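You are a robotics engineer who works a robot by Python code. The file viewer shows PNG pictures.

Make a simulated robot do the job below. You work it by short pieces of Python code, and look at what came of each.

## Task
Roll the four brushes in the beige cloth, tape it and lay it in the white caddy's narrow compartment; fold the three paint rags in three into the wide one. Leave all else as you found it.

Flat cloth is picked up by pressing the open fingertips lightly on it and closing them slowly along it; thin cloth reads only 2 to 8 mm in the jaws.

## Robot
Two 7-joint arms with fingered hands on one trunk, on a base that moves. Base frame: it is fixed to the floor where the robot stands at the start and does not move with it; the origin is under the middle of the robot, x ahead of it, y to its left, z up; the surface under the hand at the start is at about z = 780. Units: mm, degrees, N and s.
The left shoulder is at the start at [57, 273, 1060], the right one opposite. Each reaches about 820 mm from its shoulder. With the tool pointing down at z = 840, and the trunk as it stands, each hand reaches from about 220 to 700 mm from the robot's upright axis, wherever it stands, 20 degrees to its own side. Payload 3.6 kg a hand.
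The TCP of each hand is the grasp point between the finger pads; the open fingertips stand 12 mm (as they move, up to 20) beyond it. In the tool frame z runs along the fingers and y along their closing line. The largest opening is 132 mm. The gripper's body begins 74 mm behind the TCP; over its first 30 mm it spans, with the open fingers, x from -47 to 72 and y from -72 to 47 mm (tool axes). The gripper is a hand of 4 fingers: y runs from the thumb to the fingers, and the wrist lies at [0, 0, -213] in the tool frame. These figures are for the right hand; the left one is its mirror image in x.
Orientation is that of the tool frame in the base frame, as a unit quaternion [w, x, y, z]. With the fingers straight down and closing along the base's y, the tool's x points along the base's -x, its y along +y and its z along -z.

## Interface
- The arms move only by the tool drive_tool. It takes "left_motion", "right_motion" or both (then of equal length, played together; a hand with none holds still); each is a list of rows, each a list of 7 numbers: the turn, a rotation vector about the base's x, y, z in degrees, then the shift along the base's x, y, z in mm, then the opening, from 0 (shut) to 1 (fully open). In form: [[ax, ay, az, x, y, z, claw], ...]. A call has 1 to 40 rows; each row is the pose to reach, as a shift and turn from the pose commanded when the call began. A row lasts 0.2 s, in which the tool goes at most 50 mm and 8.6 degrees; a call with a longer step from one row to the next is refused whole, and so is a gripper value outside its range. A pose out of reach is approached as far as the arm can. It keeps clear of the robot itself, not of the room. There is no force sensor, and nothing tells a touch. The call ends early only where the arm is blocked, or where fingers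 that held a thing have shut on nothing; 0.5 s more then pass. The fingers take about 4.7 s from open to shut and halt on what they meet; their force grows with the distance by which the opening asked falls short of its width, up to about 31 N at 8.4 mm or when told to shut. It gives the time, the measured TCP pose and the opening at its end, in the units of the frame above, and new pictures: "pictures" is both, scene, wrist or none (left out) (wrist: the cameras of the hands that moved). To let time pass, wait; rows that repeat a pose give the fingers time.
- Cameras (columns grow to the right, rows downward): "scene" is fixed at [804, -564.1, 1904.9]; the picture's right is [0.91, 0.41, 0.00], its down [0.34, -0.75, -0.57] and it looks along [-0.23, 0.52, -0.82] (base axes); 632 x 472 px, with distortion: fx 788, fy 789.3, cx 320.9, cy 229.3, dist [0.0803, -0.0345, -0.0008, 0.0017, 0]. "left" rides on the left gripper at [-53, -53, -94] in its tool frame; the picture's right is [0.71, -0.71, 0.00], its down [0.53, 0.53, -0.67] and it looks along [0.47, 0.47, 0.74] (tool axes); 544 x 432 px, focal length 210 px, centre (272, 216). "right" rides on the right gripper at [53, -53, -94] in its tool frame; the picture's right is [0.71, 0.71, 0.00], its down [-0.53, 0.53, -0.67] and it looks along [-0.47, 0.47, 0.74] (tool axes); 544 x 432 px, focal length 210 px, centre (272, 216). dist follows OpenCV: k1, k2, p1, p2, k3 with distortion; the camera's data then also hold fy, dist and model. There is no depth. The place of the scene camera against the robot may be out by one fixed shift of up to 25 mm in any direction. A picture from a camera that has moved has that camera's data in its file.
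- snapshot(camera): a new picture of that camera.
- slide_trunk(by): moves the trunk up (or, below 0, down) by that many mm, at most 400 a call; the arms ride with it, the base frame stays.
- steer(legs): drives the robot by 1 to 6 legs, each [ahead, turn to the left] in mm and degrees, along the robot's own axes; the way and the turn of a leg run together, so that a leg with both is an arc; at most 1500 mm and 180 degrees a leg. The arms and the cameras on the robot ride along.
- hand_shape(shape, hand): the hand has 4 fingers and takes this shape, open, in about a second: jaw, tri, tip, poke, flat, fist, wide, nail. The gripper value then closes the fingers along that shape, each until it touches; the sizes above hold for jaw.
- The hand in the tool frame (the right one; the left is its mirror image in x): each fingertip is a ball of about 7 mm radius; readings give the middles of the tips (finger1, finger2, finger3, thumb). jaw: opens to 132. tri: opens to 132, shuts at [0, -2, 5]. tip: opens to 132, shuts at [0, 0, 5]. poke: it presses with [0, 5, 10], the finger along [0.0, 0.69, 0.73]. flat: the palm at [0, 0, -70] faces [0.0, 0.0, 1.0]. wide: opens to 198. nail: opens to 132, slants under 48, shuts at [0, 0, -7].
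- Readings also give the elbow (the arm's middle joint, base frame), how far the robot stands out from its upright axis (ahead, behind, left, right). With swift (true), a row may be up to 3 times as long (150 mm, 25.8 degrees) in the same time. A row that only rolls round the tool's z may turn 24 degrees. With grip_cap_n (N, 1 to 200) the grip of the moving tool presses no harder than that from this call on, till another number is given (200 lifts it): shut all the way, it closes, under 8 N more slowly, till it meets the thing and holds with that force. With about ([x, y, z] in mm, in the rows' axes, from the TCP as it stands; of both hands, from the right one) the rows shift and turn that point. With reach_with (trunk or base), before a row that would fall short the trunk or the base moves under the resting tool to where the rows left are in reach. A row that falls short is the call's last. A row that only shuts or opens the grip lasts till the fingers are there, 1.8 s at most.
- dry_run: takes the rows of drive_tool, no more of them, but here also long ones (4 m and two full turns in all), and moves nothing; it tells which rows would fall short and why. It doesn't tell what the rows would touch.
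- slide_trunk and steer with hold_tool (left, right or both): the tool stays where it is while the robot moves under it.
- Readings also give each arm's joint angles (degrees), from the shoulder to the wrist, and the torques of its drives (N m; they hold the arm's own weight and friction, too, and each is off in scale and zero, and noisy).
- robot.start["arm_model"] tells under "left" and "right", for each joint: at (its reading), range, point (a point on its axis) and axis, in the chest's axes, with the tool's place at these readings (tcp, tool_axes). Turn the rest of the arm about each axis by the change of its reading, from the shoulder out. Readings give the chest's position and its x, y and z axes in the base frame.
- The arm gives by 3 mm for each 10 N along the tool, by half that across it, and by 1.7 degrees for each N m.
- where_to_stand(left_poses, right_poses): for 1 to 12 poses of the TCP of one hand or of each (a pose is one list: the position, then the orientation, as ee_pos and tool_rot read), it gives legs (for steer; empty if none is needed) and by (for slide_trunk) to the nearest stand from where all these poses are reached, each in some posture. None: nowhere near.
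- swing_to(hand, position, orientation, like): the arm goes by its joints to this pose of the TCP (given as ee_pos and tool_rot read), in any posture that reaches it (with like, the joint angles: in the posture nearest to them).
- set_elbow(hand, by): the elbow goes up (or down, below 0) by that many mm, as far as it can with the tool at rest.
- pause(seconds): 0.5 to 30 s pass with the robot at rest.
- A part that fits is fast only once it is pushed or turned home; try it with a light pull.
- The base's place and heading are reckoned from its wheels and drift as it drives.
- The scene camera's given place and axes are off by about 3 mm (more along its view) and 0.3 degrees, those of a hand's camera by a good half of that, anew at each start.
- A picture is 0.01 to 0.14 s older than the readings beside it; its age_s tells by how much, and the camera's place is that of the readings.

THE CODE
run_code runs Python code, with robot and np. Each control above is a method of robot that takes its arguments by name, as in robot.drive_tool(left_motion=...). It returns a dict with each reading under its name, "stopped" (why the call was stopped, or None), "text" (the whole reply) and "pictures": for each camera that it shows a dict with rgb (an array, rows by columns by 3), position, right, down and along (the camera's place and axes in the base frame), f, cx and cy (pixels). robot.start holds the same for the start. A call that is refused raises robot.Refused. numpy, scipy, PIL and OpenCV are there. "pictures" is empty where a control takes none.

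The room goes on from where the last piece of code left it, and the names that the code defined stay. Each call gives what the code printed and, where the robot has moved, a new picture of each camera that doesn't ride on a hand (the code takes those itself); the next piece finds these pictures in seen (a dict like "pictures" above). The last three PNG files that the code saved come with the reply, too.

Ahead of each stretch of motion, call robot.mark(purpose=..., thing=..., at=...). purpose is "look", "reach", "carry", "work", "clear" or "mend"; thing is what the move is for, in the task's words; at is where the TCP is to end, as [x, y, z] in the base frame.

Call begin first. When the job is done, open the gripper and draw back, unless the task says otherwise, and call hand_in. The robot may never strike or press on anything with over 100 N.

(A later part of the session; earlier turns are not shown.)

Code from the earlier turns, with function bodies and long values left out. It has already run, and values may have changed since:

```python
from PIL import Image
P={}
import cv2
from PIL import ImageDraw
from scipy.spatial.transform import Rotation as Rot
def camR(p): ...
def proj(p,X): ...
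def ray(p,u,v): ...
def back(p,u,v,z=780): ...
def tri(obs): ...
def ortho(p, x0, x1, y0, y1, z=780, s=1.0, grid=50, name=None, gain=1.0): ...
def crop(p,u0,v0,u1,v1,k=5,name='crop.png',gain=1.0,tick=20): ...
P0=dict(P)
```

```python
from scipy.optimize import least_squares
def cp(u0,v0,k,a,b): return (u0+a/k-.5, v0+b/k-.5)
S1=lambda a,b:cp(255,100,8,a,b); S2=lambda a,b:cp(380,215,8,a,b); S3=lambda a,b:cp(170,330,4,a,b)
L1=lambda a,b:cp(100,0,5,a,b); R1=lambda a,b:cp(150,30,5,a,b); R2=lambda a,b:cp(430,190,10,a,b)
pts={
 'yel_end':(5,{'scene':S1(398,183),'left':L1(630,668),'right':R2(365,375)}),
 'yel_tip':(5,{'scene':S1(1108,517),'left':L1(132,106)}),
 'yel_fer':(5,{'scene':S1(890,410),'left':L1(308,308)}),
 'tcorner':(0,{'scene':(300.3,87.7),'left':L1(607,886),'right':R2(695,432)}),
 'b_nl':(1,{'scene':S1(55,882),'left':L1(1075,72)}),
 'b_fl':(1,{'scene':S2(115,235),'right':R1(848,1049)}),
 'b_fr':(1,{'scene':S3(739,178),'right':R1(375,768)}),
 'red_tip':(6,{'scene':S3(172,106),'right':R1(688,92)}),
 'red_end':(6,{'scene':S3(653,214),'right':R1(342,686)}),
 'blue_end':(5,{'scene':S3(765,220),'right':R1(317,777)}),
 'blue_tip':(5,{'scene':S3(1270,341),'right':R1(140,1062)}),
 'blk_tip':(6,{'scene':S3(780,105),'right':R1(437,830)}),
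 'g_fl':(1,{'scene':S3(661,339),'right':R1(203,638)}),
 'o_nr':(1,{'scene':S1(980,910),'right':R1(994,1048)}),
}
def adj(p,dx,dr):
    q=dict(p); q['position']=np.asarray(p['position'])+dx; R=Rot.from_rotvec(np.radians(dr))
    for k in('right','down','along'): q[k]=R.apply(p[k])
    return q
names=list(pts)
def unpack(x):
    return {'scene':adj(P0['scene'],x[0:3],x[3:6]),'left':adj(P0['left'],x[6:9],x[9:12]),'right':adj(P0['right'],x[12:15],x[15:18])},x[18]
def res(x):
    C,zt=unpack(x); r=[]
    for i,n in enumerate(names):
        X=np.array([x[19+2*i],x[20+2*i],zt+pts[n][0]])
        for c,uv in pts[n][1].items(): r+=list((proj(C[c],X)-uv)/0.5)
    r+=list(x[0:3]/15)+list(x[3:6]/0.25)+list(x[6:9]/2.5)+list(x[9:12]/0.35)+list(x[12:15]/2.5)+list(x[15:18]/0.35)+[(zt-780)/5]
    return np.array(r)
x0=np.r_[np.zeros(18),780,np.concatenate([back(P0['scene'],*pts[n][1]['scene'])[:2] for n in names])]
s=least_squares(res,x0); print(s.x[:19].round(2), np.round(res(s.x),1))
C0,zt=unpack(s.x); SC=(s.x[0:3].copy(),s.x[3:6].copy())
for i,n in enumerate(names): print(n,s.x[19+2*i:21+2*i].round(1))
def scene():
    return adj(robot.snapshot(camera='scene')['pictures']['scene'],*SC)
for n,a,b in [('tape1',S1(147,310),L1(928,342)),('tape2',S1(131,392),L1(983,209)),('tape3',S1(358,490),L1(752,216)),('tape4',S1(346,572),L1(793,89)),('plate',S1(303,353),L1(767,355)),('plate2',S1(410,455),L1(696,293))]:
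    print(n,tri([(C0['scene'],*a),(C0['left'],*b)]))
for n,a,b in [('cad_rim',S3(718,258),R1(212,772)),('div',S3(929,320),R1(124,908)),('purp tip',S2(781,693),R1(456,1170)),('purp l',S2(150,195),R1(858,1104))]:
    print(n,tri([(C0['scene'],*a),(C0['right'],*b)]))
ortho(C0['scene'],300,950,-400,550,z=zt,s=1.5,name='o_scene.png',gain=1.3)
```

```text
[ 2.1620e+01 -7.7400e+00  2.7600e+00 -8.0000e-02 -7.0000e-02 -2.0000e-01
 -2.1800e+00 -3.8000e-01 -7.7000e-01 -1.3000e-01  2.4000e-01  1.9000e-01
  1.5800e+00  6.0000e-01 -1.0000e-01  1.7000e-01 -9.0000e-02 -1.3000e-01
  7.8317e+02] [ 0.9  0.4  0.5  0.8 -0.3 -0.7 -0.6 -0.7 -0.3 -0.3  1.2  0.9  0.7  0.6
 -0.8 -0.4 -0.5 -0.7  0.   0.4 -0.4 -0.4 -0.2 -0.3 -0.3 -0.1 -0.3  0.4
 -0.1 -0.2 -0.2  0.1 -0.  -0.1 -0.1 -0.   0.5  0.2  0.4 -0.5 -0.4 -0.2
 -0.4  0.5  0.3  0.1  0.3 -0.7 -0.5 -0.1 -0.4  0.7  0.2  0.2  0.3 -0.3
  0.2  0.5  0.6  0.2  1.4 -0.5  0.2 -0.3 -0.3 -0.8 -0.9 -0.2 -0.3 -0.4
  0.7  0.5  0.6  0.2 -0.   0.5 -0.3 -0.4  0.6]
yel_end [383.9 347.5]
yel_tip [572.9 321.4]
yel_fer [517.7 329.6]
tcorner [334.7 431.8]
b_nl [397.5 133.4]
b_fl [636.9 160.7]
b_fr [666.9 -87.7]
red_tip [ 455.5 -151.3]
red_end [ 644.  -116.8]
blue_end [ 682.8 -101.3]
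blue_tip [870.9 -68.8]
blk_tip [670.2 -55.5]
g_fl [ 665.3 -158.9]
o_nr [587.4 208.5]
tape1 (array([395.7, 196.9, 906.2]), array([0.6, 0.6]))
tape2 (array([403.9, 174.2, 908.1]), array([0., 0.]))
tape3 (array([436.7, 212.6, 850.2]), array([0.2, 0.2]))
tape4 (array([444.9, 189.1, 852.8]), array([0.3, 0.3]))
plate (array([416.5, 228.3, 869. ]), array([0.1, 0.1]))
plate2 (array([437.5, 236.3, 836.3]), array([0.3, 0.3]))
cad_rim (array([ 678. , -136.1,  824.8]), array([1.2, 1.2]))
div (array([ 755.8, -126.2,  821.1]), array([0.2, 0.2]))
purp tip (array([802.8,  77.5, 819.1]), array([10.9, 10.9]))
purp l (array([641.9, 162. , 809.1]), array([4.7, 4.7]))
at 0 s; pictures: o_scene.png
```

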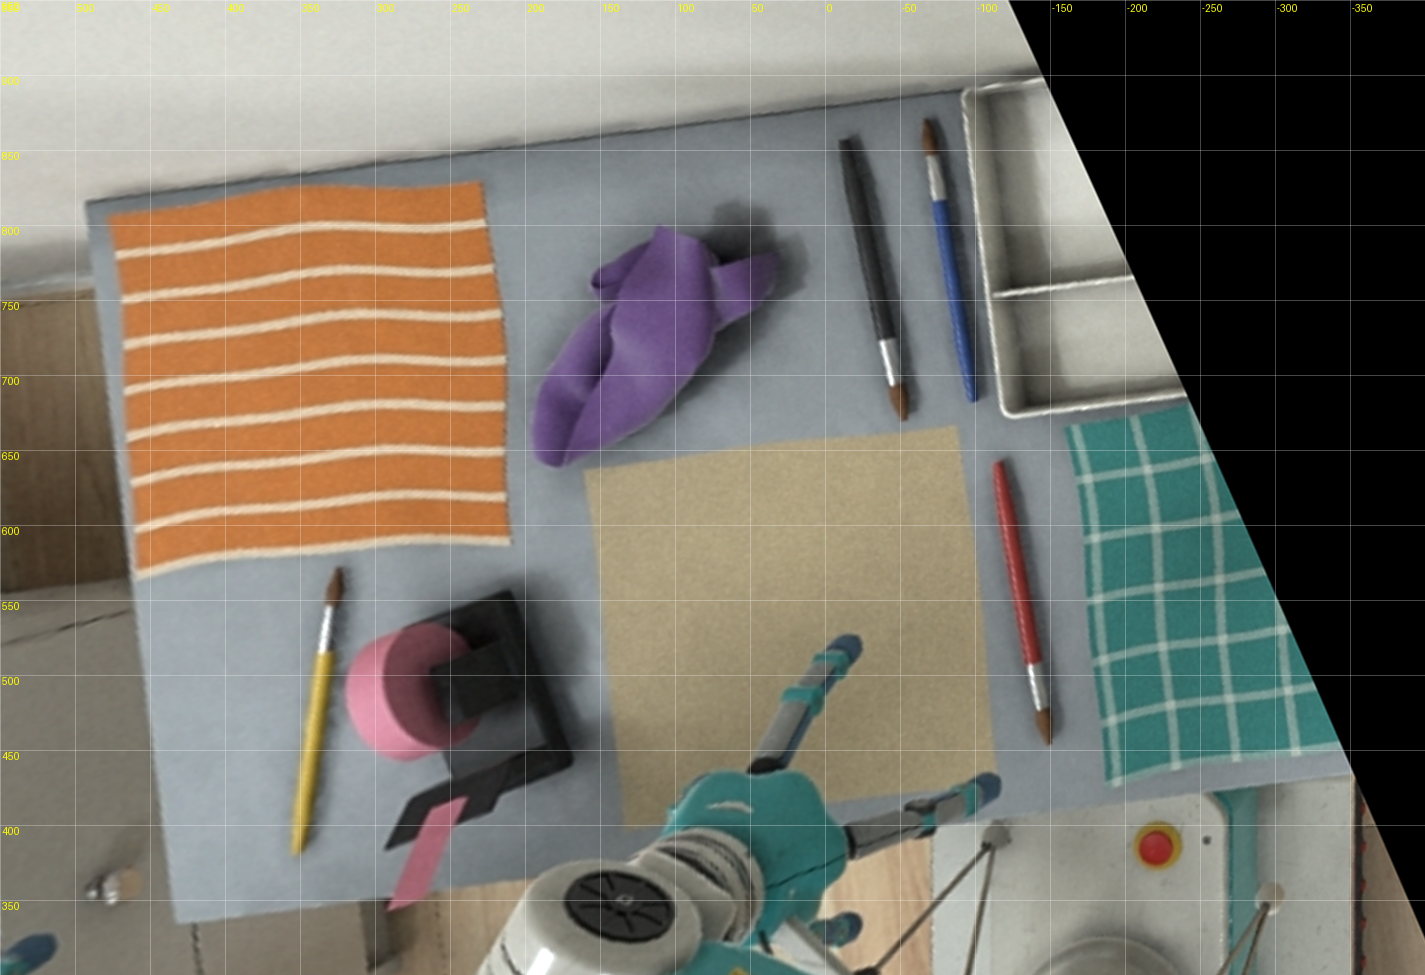

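```python
TH=np.radians(7.0)
U=np.array([np.cos(TH),np.sin(TH),0]); V=np.array([-np.sin(TH),np.cos(TH),0]); Z=np.array([0,0,1.])
def q2R(q): return Rot.from_quat([q[1],q[2],q[3],q[0]])
def R2q(R):
    q=R.as_quat(); return [float(q[3]),float(q[0]),float(q[1]),float(q[2])]
RD=q2R([0,0,1,0])
def ori(yaw,fwd=0,side=0):
    # yaw: turn about z from the plain down pose (deg); fwd: fingers lean toward +U ; side: fingers lean toward +V
    return Rot.from_rotvec(U*np.radians(side))*Rot.from_rotvec(-V*np.radians(fwd))*Rot.from_euler('z',yaw,degrees=True)*RD
def pose(p,R): return [float(x) for x in p]+R2q(R)
def ws(l=None,r=None):
    kw={}
    if l: kw['left_poses']=l
    if r: kw['right_poses']=r
    a=robot.where_to_stand(**kw); print(a['text'] if a else None); return a
a=ws(r=[pose([765,-35,790],ori(10)),pose([755,-89,790],ori(10)),pose([550,-134,790],ori(10))])
print(a)
ws(r=[pose([765,-35,790],ori(10)),pose([755,-89,790],ori(10)),pose([420,-60,790],ori(7))],l=[pose([400,100,790],ori(187)),pose([470,335,790],ori(172))])
ws(r=[pose([850,-365,800],ori(7,25))],l=[pose([825,-160,800],ori(187,25))])
ws(r=[pose([850,-365,800],ori(7,0))],l=[pose([825,-160,800],ori(187,0))])
print(robot.dry_run(right_motion=[[0,0,10,250,40,-225,0.3]])['text'])
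print(robot.dry_run(left_motion=[[0,0,172,90,100,-290,0.3]])['text'])
print(robot.dry_run(left_motion=[[0,0,-90,0,0,0,0.3],[0,0,-179,90,100,-290,0.3]])['text'])
# base front
print(tri([(C0['scene'],151,380),(C0['left'],374.5,32)]))
```

```text
legs: [[0.0, 18.4], [237.2, 0.0], [0.0, -3.4]]
by: 0.0
{'stopped': None, 'text': 'legs: [[0.0, 18.4], [237.2, 0.0], [0.0, -3.4]]\nby: 0.0', 'legs': [[0.0, 18.4], [237.2, 0.0], [0.0, -3.4]], 'by': 0.0, 'pictures': {}}
legs: [[0.0, -26.6], [167.7, 0.0], [0.0, 56.6]]
by: 0.0
legs: [[0.0, -26.6], [335.4, 0.0], [0.0, 26.6]]
by: 0.0
legs: [[0.0, -26.6], [335.4, 0.0], [0.0, 26.6]]
by: 0.0
right hand would fall short: row 1 (row 1: the arm is stretched; short by 160.0 mm and 4.0 degrees; no clear posture reaches the last pose from here; it does with the base 200.0 mm ahead and 0.0 to the left; with reach_with the robot looks for a place from which the rows are in reach)
right fingertips at the last pose, as now bent (base frame): [[683.0, -97.0, 788.0], [742.0, -14.0, 789.0], [825.0, -72.0, 789.0], [767.0, -156.0, 788.0]]
every row is in reach
left fingertips at the last pose, as now bent (base frame): [[394.0, 347.0, 793.0], [456.0, 264.0, 793.0], [538.0, 327.0, 792.0], [476.0, 409.0, 792.0]]
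left hand would fall short: row 2 (row 2: joint 7 at its end (1 is at the shoulder); short by 133.0 mm and 37.0 degrees; another posture of the arm reaches the last pose; with reach_with the robot looks for a place from which the rows are in reach)
left fingertips at the last pose, as now bent (base frame): [[393.0, 335.0, 793.0], [468.0, 264.0, 793.0], [539.0, 338.0, 792.0], [464.0, 410.0, 792.0]]
(array([177.6, -53.5, 242.2]), array([1.4, 1.4]))
at 0 s; pictures: scene
```

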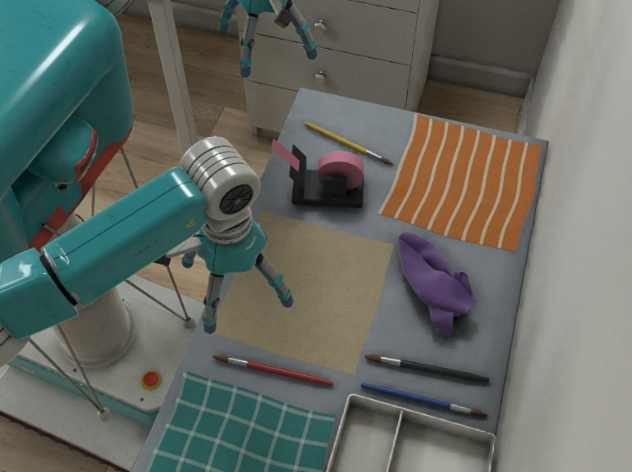

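```python
AM=robot.start['arm_model']
def fk(h,q):
    m=AM[h]; R=np.eye(3); t=np.zeros(3); pts=[]; axs=[]
    for i in range(7):
        a=np.array(m['axis'][i]); a=a/np.linalg.norm(a); p=np.array(m['point'][i])
        pts.append(R@p+t); axs.append(R@a)
        Ri=Rot.from_rotvec(a*np.radians(q[i]-m['at'][i])).as_matrix()
        t=R@(p-Ri@p)+t; R=R@Ri
    T=np.array(m['tool_axes']).T; T=Rot.from_matrix(T).as_matrix()
    return R@np.array(m['tcp'])+t, R@T, np.array(pts), np.array(axs)
CH0=(np.array(robot.start['chest position']),np.array(robot.start['chest axes']).T)
def chest(bx=0,by=0,hd=0,dz=0):
    Rz=Rot.from_euler('z',hd,degrees=True).as_matrix()
    return (Rz@CH0[0]+[bx,by,dz],Rz@CH0[1])
def ik(h,p,R,q0,ch,it=120):
    pc=ch[1].T@(np.asarray(p,float)-ch[0]); Rc=ch[1].T@R.as_matrix(); q=np.array(q0,float); rg=np.array(AM[h]['range'])
    for k in range(it):
        x,Rm,pts,axs=fk(h,q)
        e=np.r_[pc-x,Rot.from_matrix(Rc@Rm.T).as_rotvec()*250]
        if np.linalg.norm(e)<0.3: break
        J=np.vstack([np.cross(axs,x-pts).T,axs.T*250])
        w=np.ones(7)
        for _ in range(3):
            Jw=J*w; dq=w*(Jw.T@np.linalg.solve(Jw@Jw.T+100*np.eye(6),e))
            bad=((q<=rg[:,0]+2.01)&(dq<0))|((q>=rg[:,1]-2.01)&(dq>0))
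            if not bad.any(): break
            w[bad]=0
        dq=np.degrees(dq); dq*=min(1,10/np.abs(dq).max())
        q=np.clip(q+dq,rg[:,0]+2,rg[:,1]-2)
    return q,float(np.linalg.norm(e)),ch[1]@pts[3]+ch[0]
for h in('left','right'):
    x,Rm,pts,axs=fk(h,AM[h]['at']); print(CH0[1]@x+CH0[0], np.linalg.norm(pts[3]-pts[1]),np.linalg.norm(pts[5]-pts[3]),np.linalg.norm(x-pts[5]))
crop(P['scene'],0,80,220,380,k=4,name='c1.png',gain=1.3)
crop(P['left'],300,0,544,260,k=4,name='c2.png',gain=1.1)
```

```text
[ 376.0683   236.7     1087.86458] 313.33668792530506 289.40644429590714 212.85894390417332
[ 504.31622 -124.6     1018.98276] 313.3893903756156 289.41781216780697 212.9415177930316
at 0 s; pictures: c1.png, c2.png
```

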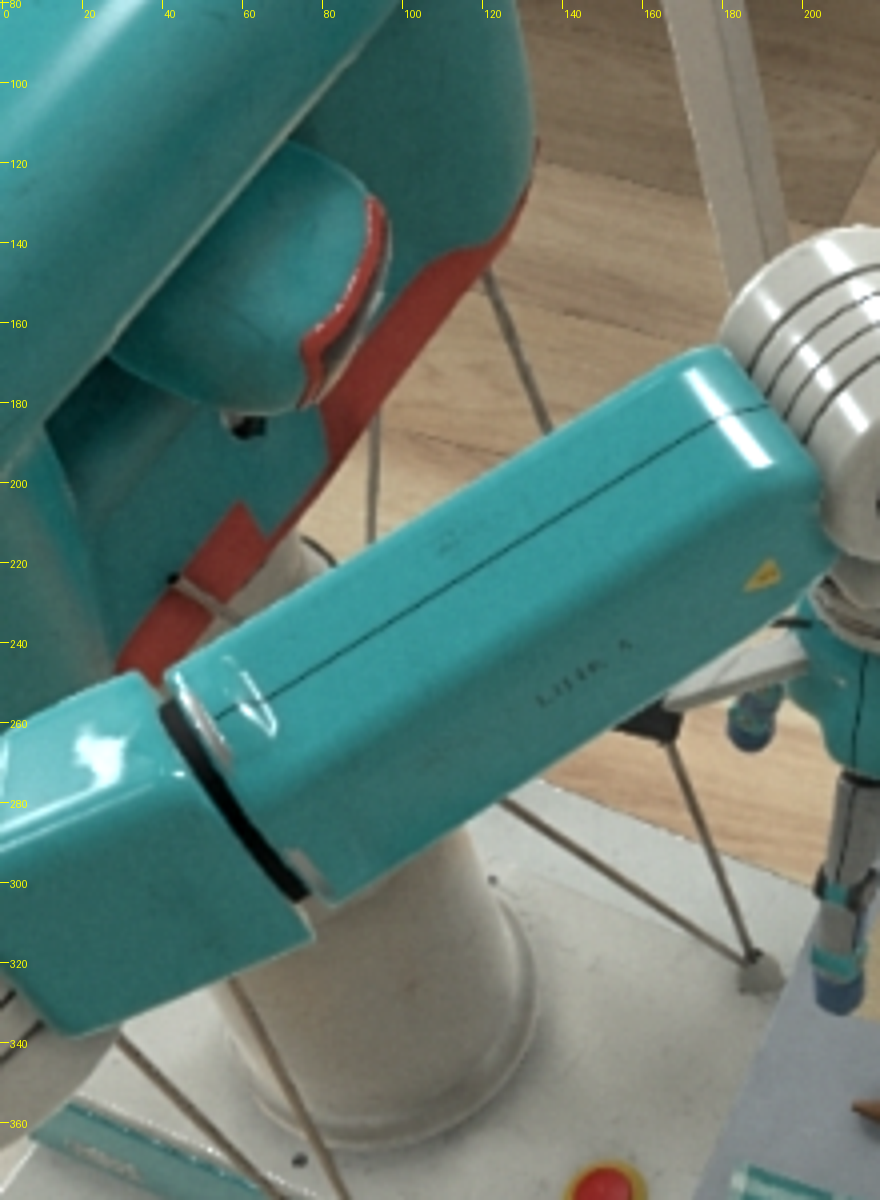

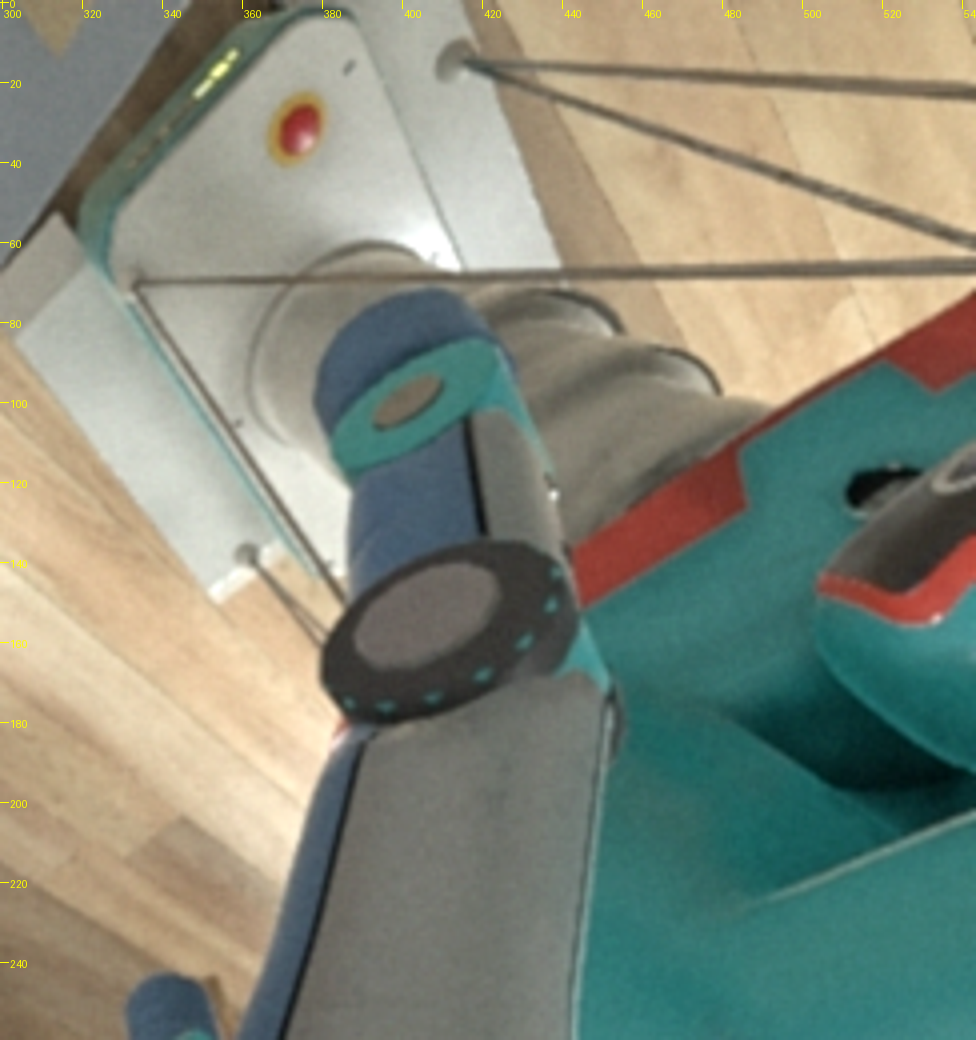

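```python
A=lambda a,b:cp(0,80,4,a,b); B=lambda a,b:cp(300,0,4,a,b)
for n,a,b in [('trim1',A(320,400),B(746,510)),('trim2',A(243,503),B(937,392)),('trim3',A(330,462),B(738,450)),('head',A(378,200),B(925,622)),('strut',A(755,962),B(135,287)),('cam',A(245,425),B(865,490))]:
    print(n,tri([(C0['scene'],*a),(C0['left'],*b)]))
qL=AM['left']['at']; qR=AM['right']['at']
tests=[('R black','right',[755,-37,788],ori(14)),('R blue','right',[750,-90,788],ori(10)),('R red','right',[550,-134,788],ori(10)),
('R place','right',[490,20,795],ori(97)),('R place2','right',[490,20,795],ori(-83)),
('R near','right',[425,-55,788],ori(7)),('R far','right',[655,-30,788],ori(7)),('R cadN','right',[735,-275,800],ori(97)),('R cadW','right',[850,-365,800],ori(7,25)),
('L yel','left',[470,335,788],ori(-8)),('L near','left',[408,80,788],ori(7)),('L near180','left',[408,80,788],ori(187)),('L far','left',[640,100,788],ori(187)),('L cadW','left',[825,-160,800],ori(187,25)),('L purple','left',[780,90,800],ori(187,15)),('L tape','left',[410,190,895],ori(110,38))]
for st in [(130,10,7,0),(160,10,7,0),(190,10,7,0),(160,-40,0,0),(190,-60,0,0),(190,-60,0,-60),(190,-60,0,60)]:
    ch=chest(*st); out=[]
    for n,h,p,R in tests:
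        best=min((ik(h,p,R,q0,ch,60) for q0 in ([AM[h]['at']]+([list(np.array(qL)+[0,0,0,0,0,0,d]) for d in(150,-130)] if h=='left' else []))),key=lambda a:a[1])
        if best[1]>1: out.append(f'{n}:{best[1]:.0f}')
    print(st,out)
```

```text
trim1 (array([110.1,  27. , 842.5]), array([0.9, 0.9]))
trim2 (array([110.8, -31.2, 841.6]), array([0.5, 0.5]))
trim3 (array([117.7,  13.2, 819.1]), array([1.3, 1.3]))
head (array([153.9,  54.3, 962.4]), array([0.2, 0.2]))
strut (array([184.8, 107.7, 255.9]), array([2., 2.]))
cam (array([ 95.6,  -2.2, 851.5]), array([1.2, 1.2]))
(130, 10, 7, 0) ['L cadW:124', 'L purple:4', 'L tape:59']
(160, 10, 7, 0) ['L cadW:108', 'L tape:78']
(190, 10, 7, 0) ['L cadW:96', 'L tape:90']
(160, -40, 0, 0) ['R black:1', 'L cadW:48', 'L tape:124']
(190, -60, 0, 0) ['L near:23', 'L near180:23', 'L cadW:18', 'L tape:152']
(190, -60, 0, -60) ['L near:27', 'L near180:29', 'L cadW:15', 'L tape:132']
(190, -60, 0, 60) ['L near:7', 'L near180:6', 'L cadW:26', 'L tape:138']
at 0 s; pictures: none, as the robot has not moved
```

```python
print('cabinet',back(C0['scene'],255,132,0),back(C0['scene'],408,115,0),'leg',back(C0['left'],282,179,0))
cur={h:(np.array(robot.start[h+'_ee_pos']),q2R(robot.start[h+'_tool_rot'])) for h in('left','right')}
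def emu(h,st,seq,dz=0):
    Rz=Rot.from_euler('z',-st[2],degrees=True); rows=[]
    for p,R in seq:
        pp=Rz.apply(np.array(p,float)-[st[0],st[1],dz]); RR=Rz*R
        rows.append(list(np.degrees((RR*cur[h][1].inv()).as_rotvec()))+list(pp-cur[h][0])+[0.3])
    t=robot.dry_run(**{h+'_motion':rows})['text'].split('\n')[0]
    return t[:200]
td=np.array([399.8,185.5,907.1])-np.array([440.8,200.8,851.5]); print(np.linalg.norm(td),td/np.linalg.norm(td)); td/=np.linalg.norm(td)
az=np.degrees(np.arctan2(-td[1],-td[0])); print(az,np.degrees(np.arccos(td[2])))
def oriaz(yaw,az,lean):
    a=np.radians(az); return Rot.from_rotvec(np.array([np.sin(a),-np.cos(a),0])*np.radians(lean))*Rot.from_euler('z',yaw,degrees=True)*RD
for st in [(100,8,12),(90,8,15),(120,8,7),(70,8,18)]:
    print(st)
    for lean in(38,25):
        print(' tape',lean,emu('left',st,[([480,120,950],ori(97)),([385,180,930],oriaz(110,az,lean)),([406,188,898],oriaz(110,az,lean))]))
    print(' Lfar',emu('left',st,[([470,335,900],ori(90)),([470,335,788],ori(172)),([410,85,788],ori(187)),([635,105,788],ori(187))]))
    print(' R',emu('right',st,[([755,-37,788],ori(12)),([750,-90,788],ori(10)),([480,15,795],ori(97)),([427,-55,788],ori(7)),([480,15,795],ori(-83)),([600,-100,900],ori(7)),([735,-275,800],ori(97))]))
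```

```text
cabinet [-5.60346774e+01  8.93205129e+02  2.27373675e-13] [ 366.90768273 1161.07035789    0.        ] leg [-140.7353942   652.60275618    0.        ]
70.75627180681585 [-0.57945393 -0.21623525  0.78579607]
20.4641023519729 38.20563534950646
(100, 8, 12)
 tape 38 left hand would fall short: row 2, 3 (row 2: joint 1, 4 at its end (1 is at the shoulder); short by 9.0 mm and 3.0 degrees; the last pose is in reach with the trunk moved by 50.0 mm; with reach_with t
 tape 25 every row is in reach
 Lfar left hand would fall short: row 4 (row 4: the arm would meet the other arm; short by 42.0 mm and 0.0 degrees; another posture of the arm reaches the last pose; with reach_with the robot looks for a pl
 R every row is in reach
(90, 8, 15)
 tape 38 every row is in reach
 tape 25 every row is in reach
 Lfar left hand would fall short: row 4 (row 4: the arm would meet the other arm; short by 88.0 mm and 0.0 degrees; the last pose is in reach with the trunk moved by -100.0 mm; with reach_with the robot loo
 R every row is in reach
(120, 8, 7)
 tape 38 left hand would fall short: row 2, 3 (row 2: joint 1, 4 at its end (1 is at the shoulder); short by 31.0 mm and 10.0 degrees; the last pose is in reach with the trunk moved by -150.0 mm; with reach_wi
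 tape 25 left hand would fall short: row 2, 3 (row 2: joint 4 at its end (1 is at the shoulder); short by 16.0 mm and 4.0 degrees; the last pose is in reach with the trunk moved by -100.0 mm; with reach_with t
 Lfar every row is in reach
 R every row is in reach
(70, 8, 18)
 tape 38 every row is in reach
 tape 25 every row is in reach
 Lfar left hand would fall short: row 4 (row 4: the arm would meet the other arm; short by 110.0 mm and 0.0 degrees; no clear posture reaches the last pose from here; it does with the base 100.0 mm ahead an
 R every row is in reach
at 0 s; pictures: scene
```

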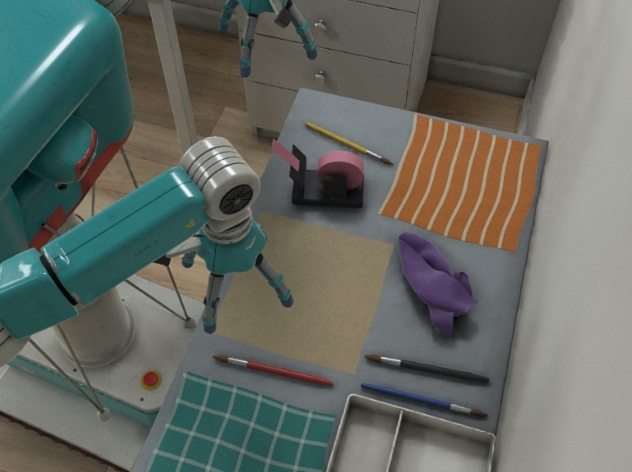

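```python
from scipy.spatial.transform import Slerp
from scipy.interpolate import PchipInterpolator
HH=('left','right')
LAST={}; CMD={}; LOG=[]
def meas(r,h): return np.array(r[h+'_ee_pos'],float),q2R(r[h+'_tool_rot'])
def sync(r,hands=HH,op=None):
    for h in hands:
        p,R=meas(r,h); CMD[h]=[p,R,(CMD[h][2] if h in CMD else 1.0) if op is None else op]
def show(r,hands=HH):
    LAST.update({k:v for k,v in r.items() if k!='pictures'})
    print('t',r.get('t'),'stopped',r.get('stopped'))
    for h in hands:
        p,R=meas(r,h); c=CMD[h]
        print(h,'pos',p,'d',(p-c[0]).round(1),'rot err',np.degrees((R*c[1].inv()).as_rotvec()).round(1),'w',r[h+'_width'],'q',np.round(r[h+'_joint angles']),'tq',r[h+'_joint torques'])
        print('   tips',r[h+'_fingertips'])
def path(h,keys,smooth=True):
    # keys: (n_rows,pos,R,opening); None keeps the last
    p,R,o=CMD[h]; T=[0];Ps=[p];Rs=[R];Os=[o]
    for n,pp,RR,oo in keys:
        T.append(T[-1]+n); Ps.append(Ps[-1] if pp is None else np.array(pp,float)); Rs.append(Rs[-1] if RR is None else RR); Os.append(Os[-1] if oo is None else oo)
    t=np.arange(1,T[-1]+1); Ps=np.array(Ps)
    PP=PchipInterpolator(T,Ps)(t) if smooth and len(T)>2 else np.stack([np.interp(t,T,Ps[:,i]) for i in range(3)],1)
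    RR=Slerp(T,Rot.concatenate(Rs))(t); OO=np.interp(t,T,Os)
    return [(PP[i],RR[i],float(OO[i])) for i in range(len(t))]
def torows(h,seq,base=None):
    p0,R0,_=base or CMD[h]
    return [[float(x) for x in np.r_[np.degrees((R*R0.inv()).as_rotvec()),p-p0,min(1,max(0,o))]] for p,R,o in seq]
def steps(h,seq):
    s=[tuple(CMD[h])]+list(seq)
    return round(max(np.linalg.norm(b[0]-a[0]) for a,b in zip(s,s[1:])),1),round(max(np.degrees((b[1]*a[1].inv()).magnitude()) for a,b in zip(s,s[1:])),1)
def go(left=None,right=None,dry=False,pics='wrist',smooth=True,raw=False,**kw):
    S={h:(k if raw else path(h,k,smooth)) for h,k in(('left',left),('right',right)) if k}
    n=max(len(s) for s in S.values())
    for h in S: S[h]=S[h]+[S[h][-1]]*(n-len(S[h]))
    st={h:steps(h,S[h]) for h in S}
    if dry:
        print(n,'rows',st); print(robot.dry_run(**{h+'_motion':torows(h,S[h]) for h in S})['text']); return
    assert n<=40,n
    if pics: kw['pictures']=pics
    r=robot.drive_tool(**{h+'_motion':torows(h,S[h]) for h in S},**kw)
    for h in S: CMD[h]=list(S[h][-1])
    show(r,tuple(S)); LOG.append(r)
    if r['stopped']: print(r['text'][:400])
    P.update(r['pictures'])
    return r
def snap(*cs):
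    for c in cs:
        p=robot.snapshot(camera=c)['pictures'][c]; P[c]=adj(p,*SC) if c=='scene' else p
def save(c,name=None,k=2,gain=1.2):
    crop(P[c],0,0,P[c]['rgb'].shape[1],P[c]['rgb'].shape[0],k=k,name=name or c+'.png',gain=gain,tick=50)
robot.mark(purpose='reach',thing='brushes',at=[625,-25,1017])
r=robot.steer(legs=[[110,10]]); print(r['text'])
r=robot.hand_shape(shape='nail',hand='right')
r=robot.hand_shape(shape='nail',hand='left'); print(r['text'])
sync(r,op=1.0); show(r)
snap('scene','left','right'); P1=dict(P)
save('left'); save('right')
```

```text
t: 1.8
left_ee_pos: [444.0, 301.8, 1085.8]
left_tool_rot: [0.003, -0.086, 0.996, 0.001]
left_width: 131.8
left_shape: jaw
left_fingertips: [[-73.2, 0.6, 5.0], [1.3, 73.2, 4.7], [72.9, 0.0, 4.6], [-0.3, -72.9, 5.4]]
left_joint angles: [132.0, 74.9, -89.9, 108.1, -51.1, 97.9, -29.2]
left_joint torques: [9.47, -1.31, 4.14, -2.9, 0.07, -0.04, 0.13]
left_elbow: [246.0, 505.8, 1242.1]
right_ee_pos: [631.6, -32.6, 1017.0]
right_tool_rot: [0.0, -0.087, 0.996, 0.001]
right_width: 131.8
right_shape: jaw
right_fingertips: [[71.5, 0.4, 4.9], [-0.2, 72.1, 5.2], [-72.8, -0.7, 5.0], [-0.5, -73.0, 5.2]]
right_joint angles: [113.1, 45.0, -78.0, 78.7, 112.1, -98.1, -31.1]
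right_joint torques: [17.45, 4.99, 3.44, -1.15, -0.02, 0.0, 0.0]
right_elbow: [503.0, -287.9, 1179.1]
trunk travel left (down, up): [-307.0, 369.0]
robot x, y, heading: [116.0, 1.5, 9.7]
stands out: [590.0, 250.0, 540.0, 420.0]
chest position: [131.7, 8.0, 1029.8]
chest axes: [[0.9815, 0.1681, -0.0912], [-0.1688, 0.9857, -0.0002], [0.0899, 0.0156, 0.9958]]
t: 3.6
left_ee_pos: [444.1, 301.7, 1085.8]
left_tool_rot: [0.003, -0.086, 0.996, 0.001]
left_width: 131.8
left_shape: nail
left_fingertips: [[-95.5, -0.4, -7.5], [1.3, 73.2, 4.7], [94.6, -0.4, -8.4], [-0.3, -72.9, 5.4]]
left_joint angles: [132.0, 74.9, -89.9, 108.1, -51.1, 97.9, -29.2]
left_joint torques: [9.56, -1.15, 4.22, -2.95, 0.11, -0.04, 0.13]
left_elbow: [246.0, 505.8, 1242.1]
right_ee_pos: [631.7, -32.8, 1017.0]
right_tool_rot: [0.0, -0.087, 0.996, 0.001]
right_width: 131.8
right_shape: nail
right_fingertips: [[91.8, -0.2, -5.8], [-0.2, 72.1, 5.2], [-93.5, 0.3, -5.9], [-0.5, -73.0, 5.2]]
right_joint angles: [113.1, 45.0, -78.0, 78.7, 112.1, -98.2, -31.1]
right_joint torques: [17.49, 4.83, 3.97, -1.74, 0.02, 0.02, 0.07]
right_elbow: [502.9, -288.1, 1178.9]
trunk travel left (down, up): [-307.0, 369.0]
robot x, y, heading: [116.0, 1.5, 9.7]
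stands out: [610.0, 260.0, 540.0, 420.0]
chest position: [131.7, 7.9, 1029.8]
chest axes: [[0.9816, 0.168, -0.0912], [-0.1687, 0.9857, 0.0], [0.0899, 0.0154, 0.9958]]
t 3.6 stopped None
left pos [ 444.1  301.7 1085.8] d [0. 0. 0.] rot err [0. 0. 0.] w 131.8 q [132.  75. -90. 108. -51.  98. -29.] tq [9.56, -1.15, 4.22, -2.95, 0.11, -0.04, 0.13]
   tips [[-95.5, -0.4, -7.5], [1.3, 73.2, 4.7], [94.6, -0.4, -8.4], [-0.3, -72.9, 5.4]]
right pos [ 631.7  -32.8 1017. ] d [0. 0. 0.] rot err [0. 0. 0.] w 131.8 q [113.  45. -78.  79. 112. -98. -31.] tq [17.49, 4.83, 3.97, -1.74, 0.02, 0.02, 0.07]
   tips [[91.8, -0.2, -5.8], [-0.2, 72.1, 5.2], [-93.5, 0.3, -5.9], [-0.5, -73.0, 5.2]]
at 4 s; pictures: scene, left.png, right.png
```

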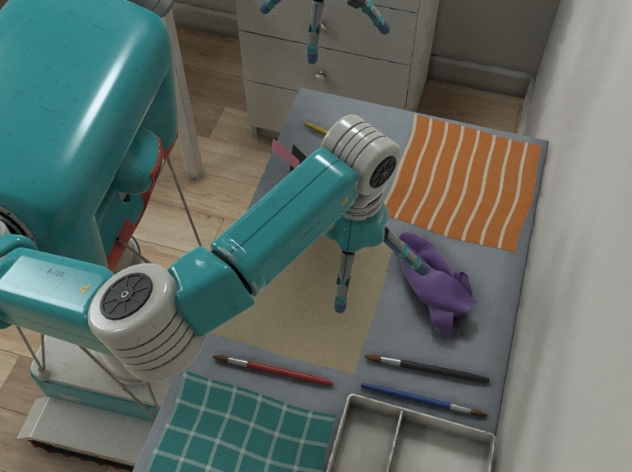

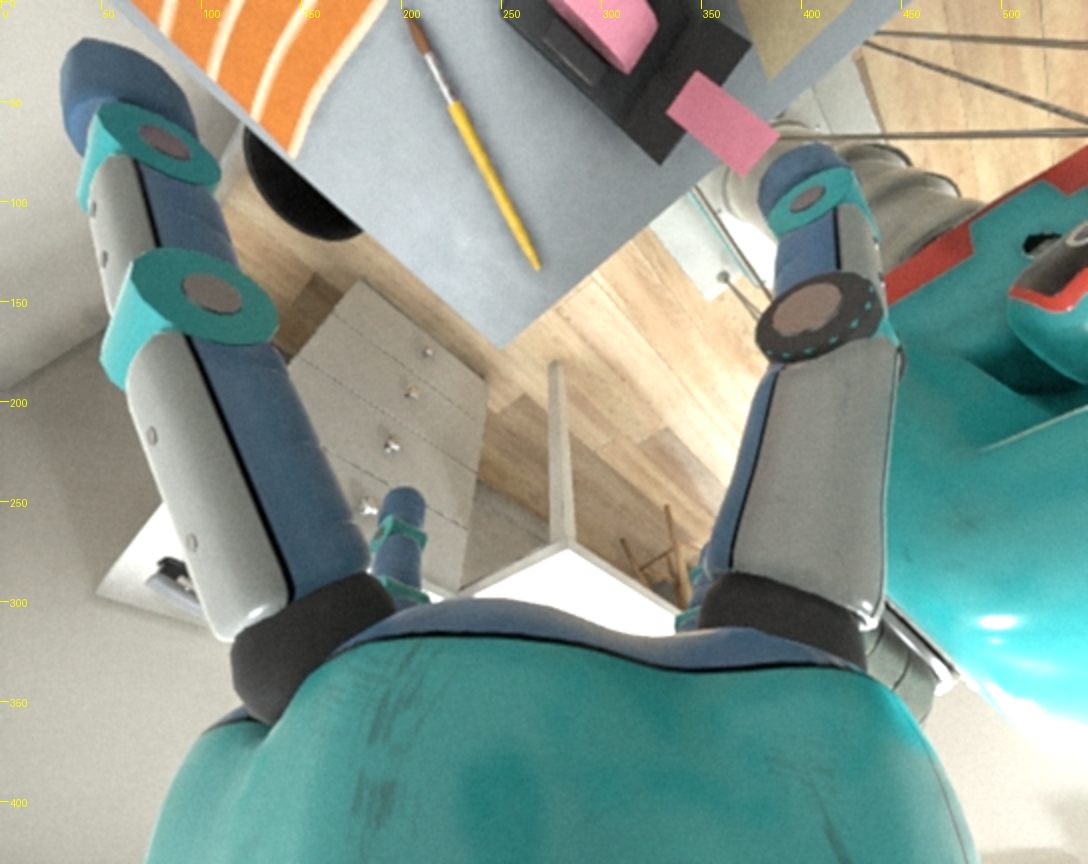

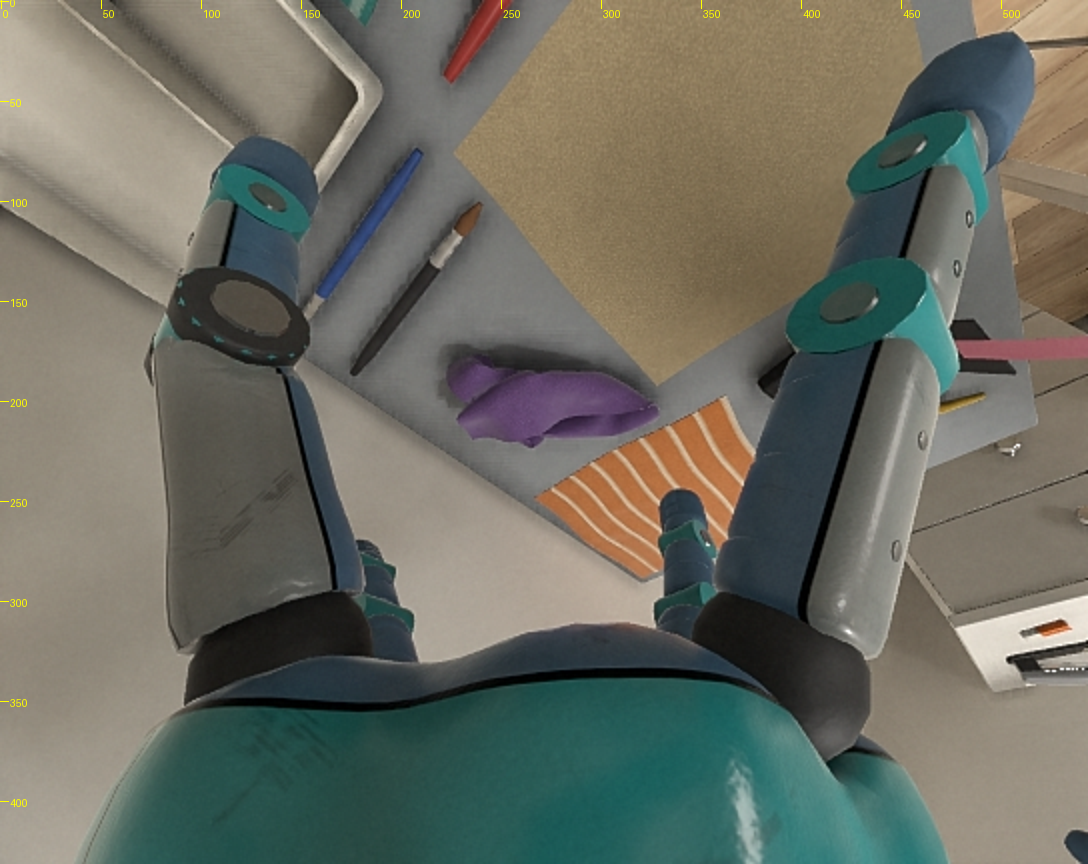

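```python
Lk=[(19,[473,334,950],ori(172),0.2),(4,[475,335,860],None,0.18)]
Rk=[(19,[748,-40,900],ori(12),0.2),(4,[752,-39,860],None,0.19)]
go(Lk,Rk,dry=True)
robot.mark(purpose='reach',thing='yellow and black brush',at=[752,-39,860])
r=go(Lk,Rk); P2=dict(P)
save('left'); save('right')
```

```text
23 rows {'left': (np.float64(25.9), np.float64(8.5)), 'right': (np.float64(10.8), np.float64(0.1))}
every row is in reach
left fingertips at the last pose, as now bent (base frame): [[380.0, 348.0, 869.0], [464.0, 263.0, 856.0], [568.0, 322.0, 869.0], [484.0, 407.0, 856.0]]
right fingertips at the last pose, as now bent (base frame): [[660.0, -59.0, 867.0], [736.0, 31.0, 856.0], [842.0, -20.0, 868.0], [766.0, -111.0, 856.0]]
t 9.4 stopped None
left pos [474.2 335.5 861.7] d [-0.8  0.5  1.7] rot err [ 0.   0.3 -0. ] w 22.6 q [ 125.   70. -123.  119.  -68.   60.  130.] tq [10.72, -0.49, 4.08, -1.7, 0.16, 0.07, 0.07]
   tips [[-92.6, -0.4, -6.0], [0.1, 18.0, -6.9], [93.0, -0.6, -6.3], [0.2, -18.2, -6.5]]
right pos [750.9 -38.7 861.6] d [-1.1  0.3  1.6] rot err [ 0.  -0.1 -0.2] w 24.2 q [ 99.  30. -83.  46. 101. -88. -56.] tq [20.98, 5.75, 2.35, -0.65, -0.01, -0.04, 0.03]
   tips [[95.3, 0.5, -8.9], [-0.5, 18.0, -7.0], [-96.2, 0.1, -9.7], [0.0, -18.8, -6.6]]
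at 9 s; pictures: scene, left.png, right.png
```

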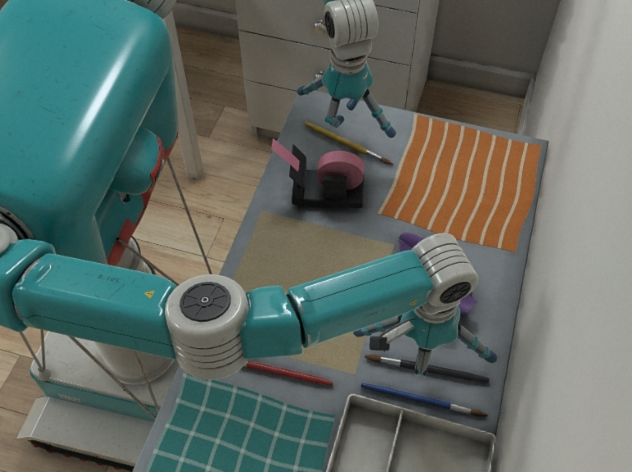

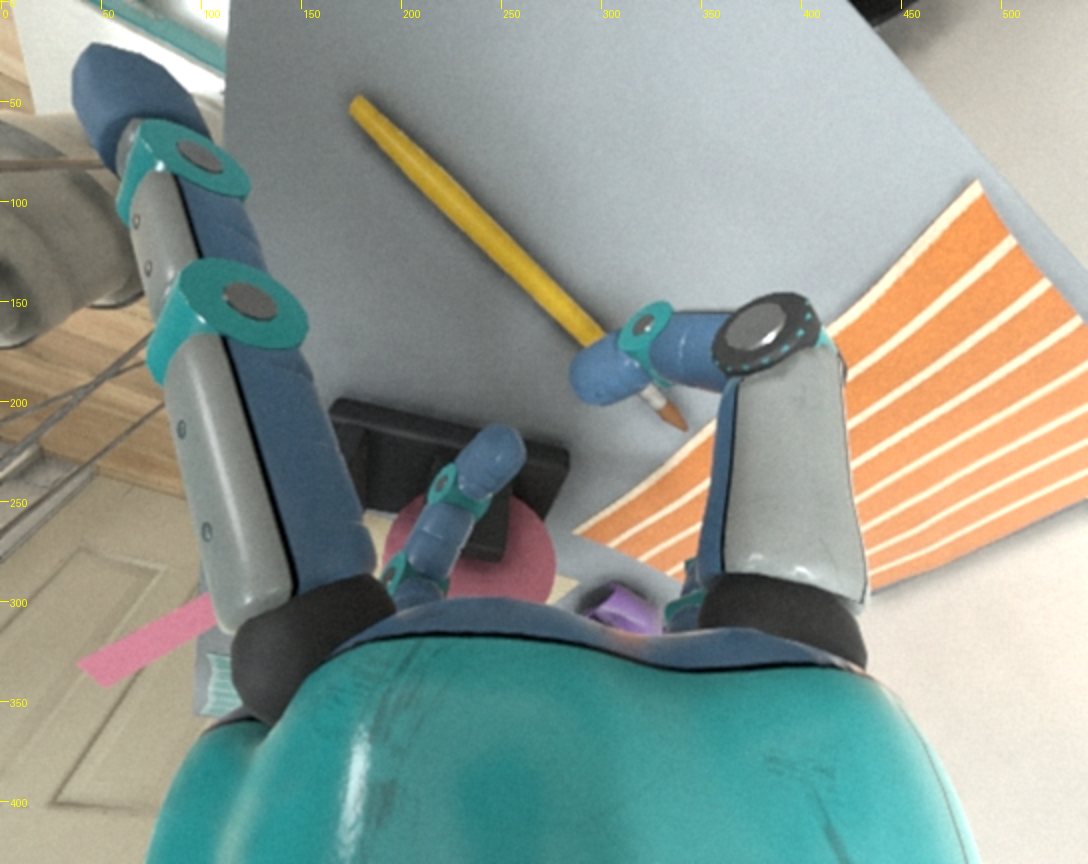

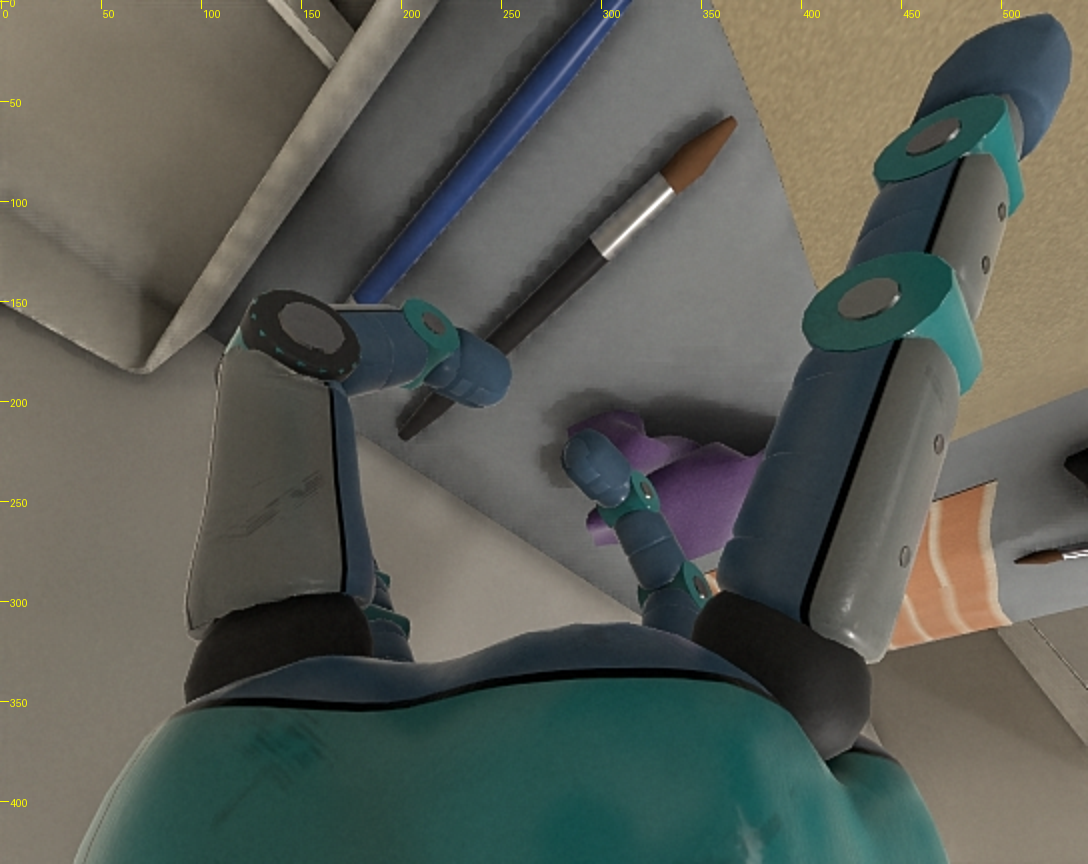

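```python
def toolcam(h,r):
    p=r['pictures'][h]; t,R=meas(r,h); q=dict(p); q['position']=R.inv().apply(np.asarray(p['position'])-t)
    for k in('right','down','along'): q[k]=R.inv().apply(p[k])
    return q
TC={h:toolcam(h,r) for h in HH}
for h in HH:
    print(h,{k:np.round(v,3) for k,v in TC[h].items() if k in('position','right','down','along')})
    print(proj(TC[h],np.array(r[h+'_fingertips'])).round(1))
def onx(p,u,v,x):
    d=ray(p,u,v); o=p['position']; return (o+d*(x-o[0])/d[0]).round(1)
print('thumb joints',onx(TC['right'],155,163,9),onx(TC['right'],216,161,7))
crop(P2['right'],180,0,400,240,k=5,name='c1.png',gain=1.5)
crop(P2['left'],150,30,380,290,k=5,name='c2.png',gain=1.1)
crop(P1['right'],150,20,390,270,k=5,name='c3.png',gain=1.5)
```

```text
left {'position': array([-53.541, -54.095, -94.304]), 'right': array([ 0.706, -0.709,  0.001]), 'down': array([ 0.528,  0.525, -0.668]), 'along': array([0.473, 0.472, 0.744])}
[[ 82.1  67.1]
 [249.7 229.2]
 [358.2 277.3]
 [296.5 193.7]]
right {'position': array([ 52.328, -54.211, -93.493]), 'right': array([ 0.708,  0.706, -0.002]), 'down': array([-0.528,  0.527, -0.666]), 'along': array([-0.47 ,  0.473,  0.746])}
[[482.6  62.4]
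 [294.9 230.1]
 [182.8 284.1]
 [247.8 192.9]]
thumb joints [  9.  -57.3 -39.2] [  7.  -41.4 -13.3]
at 9 s; pictures: c1.png, c2.png, c3.png
```

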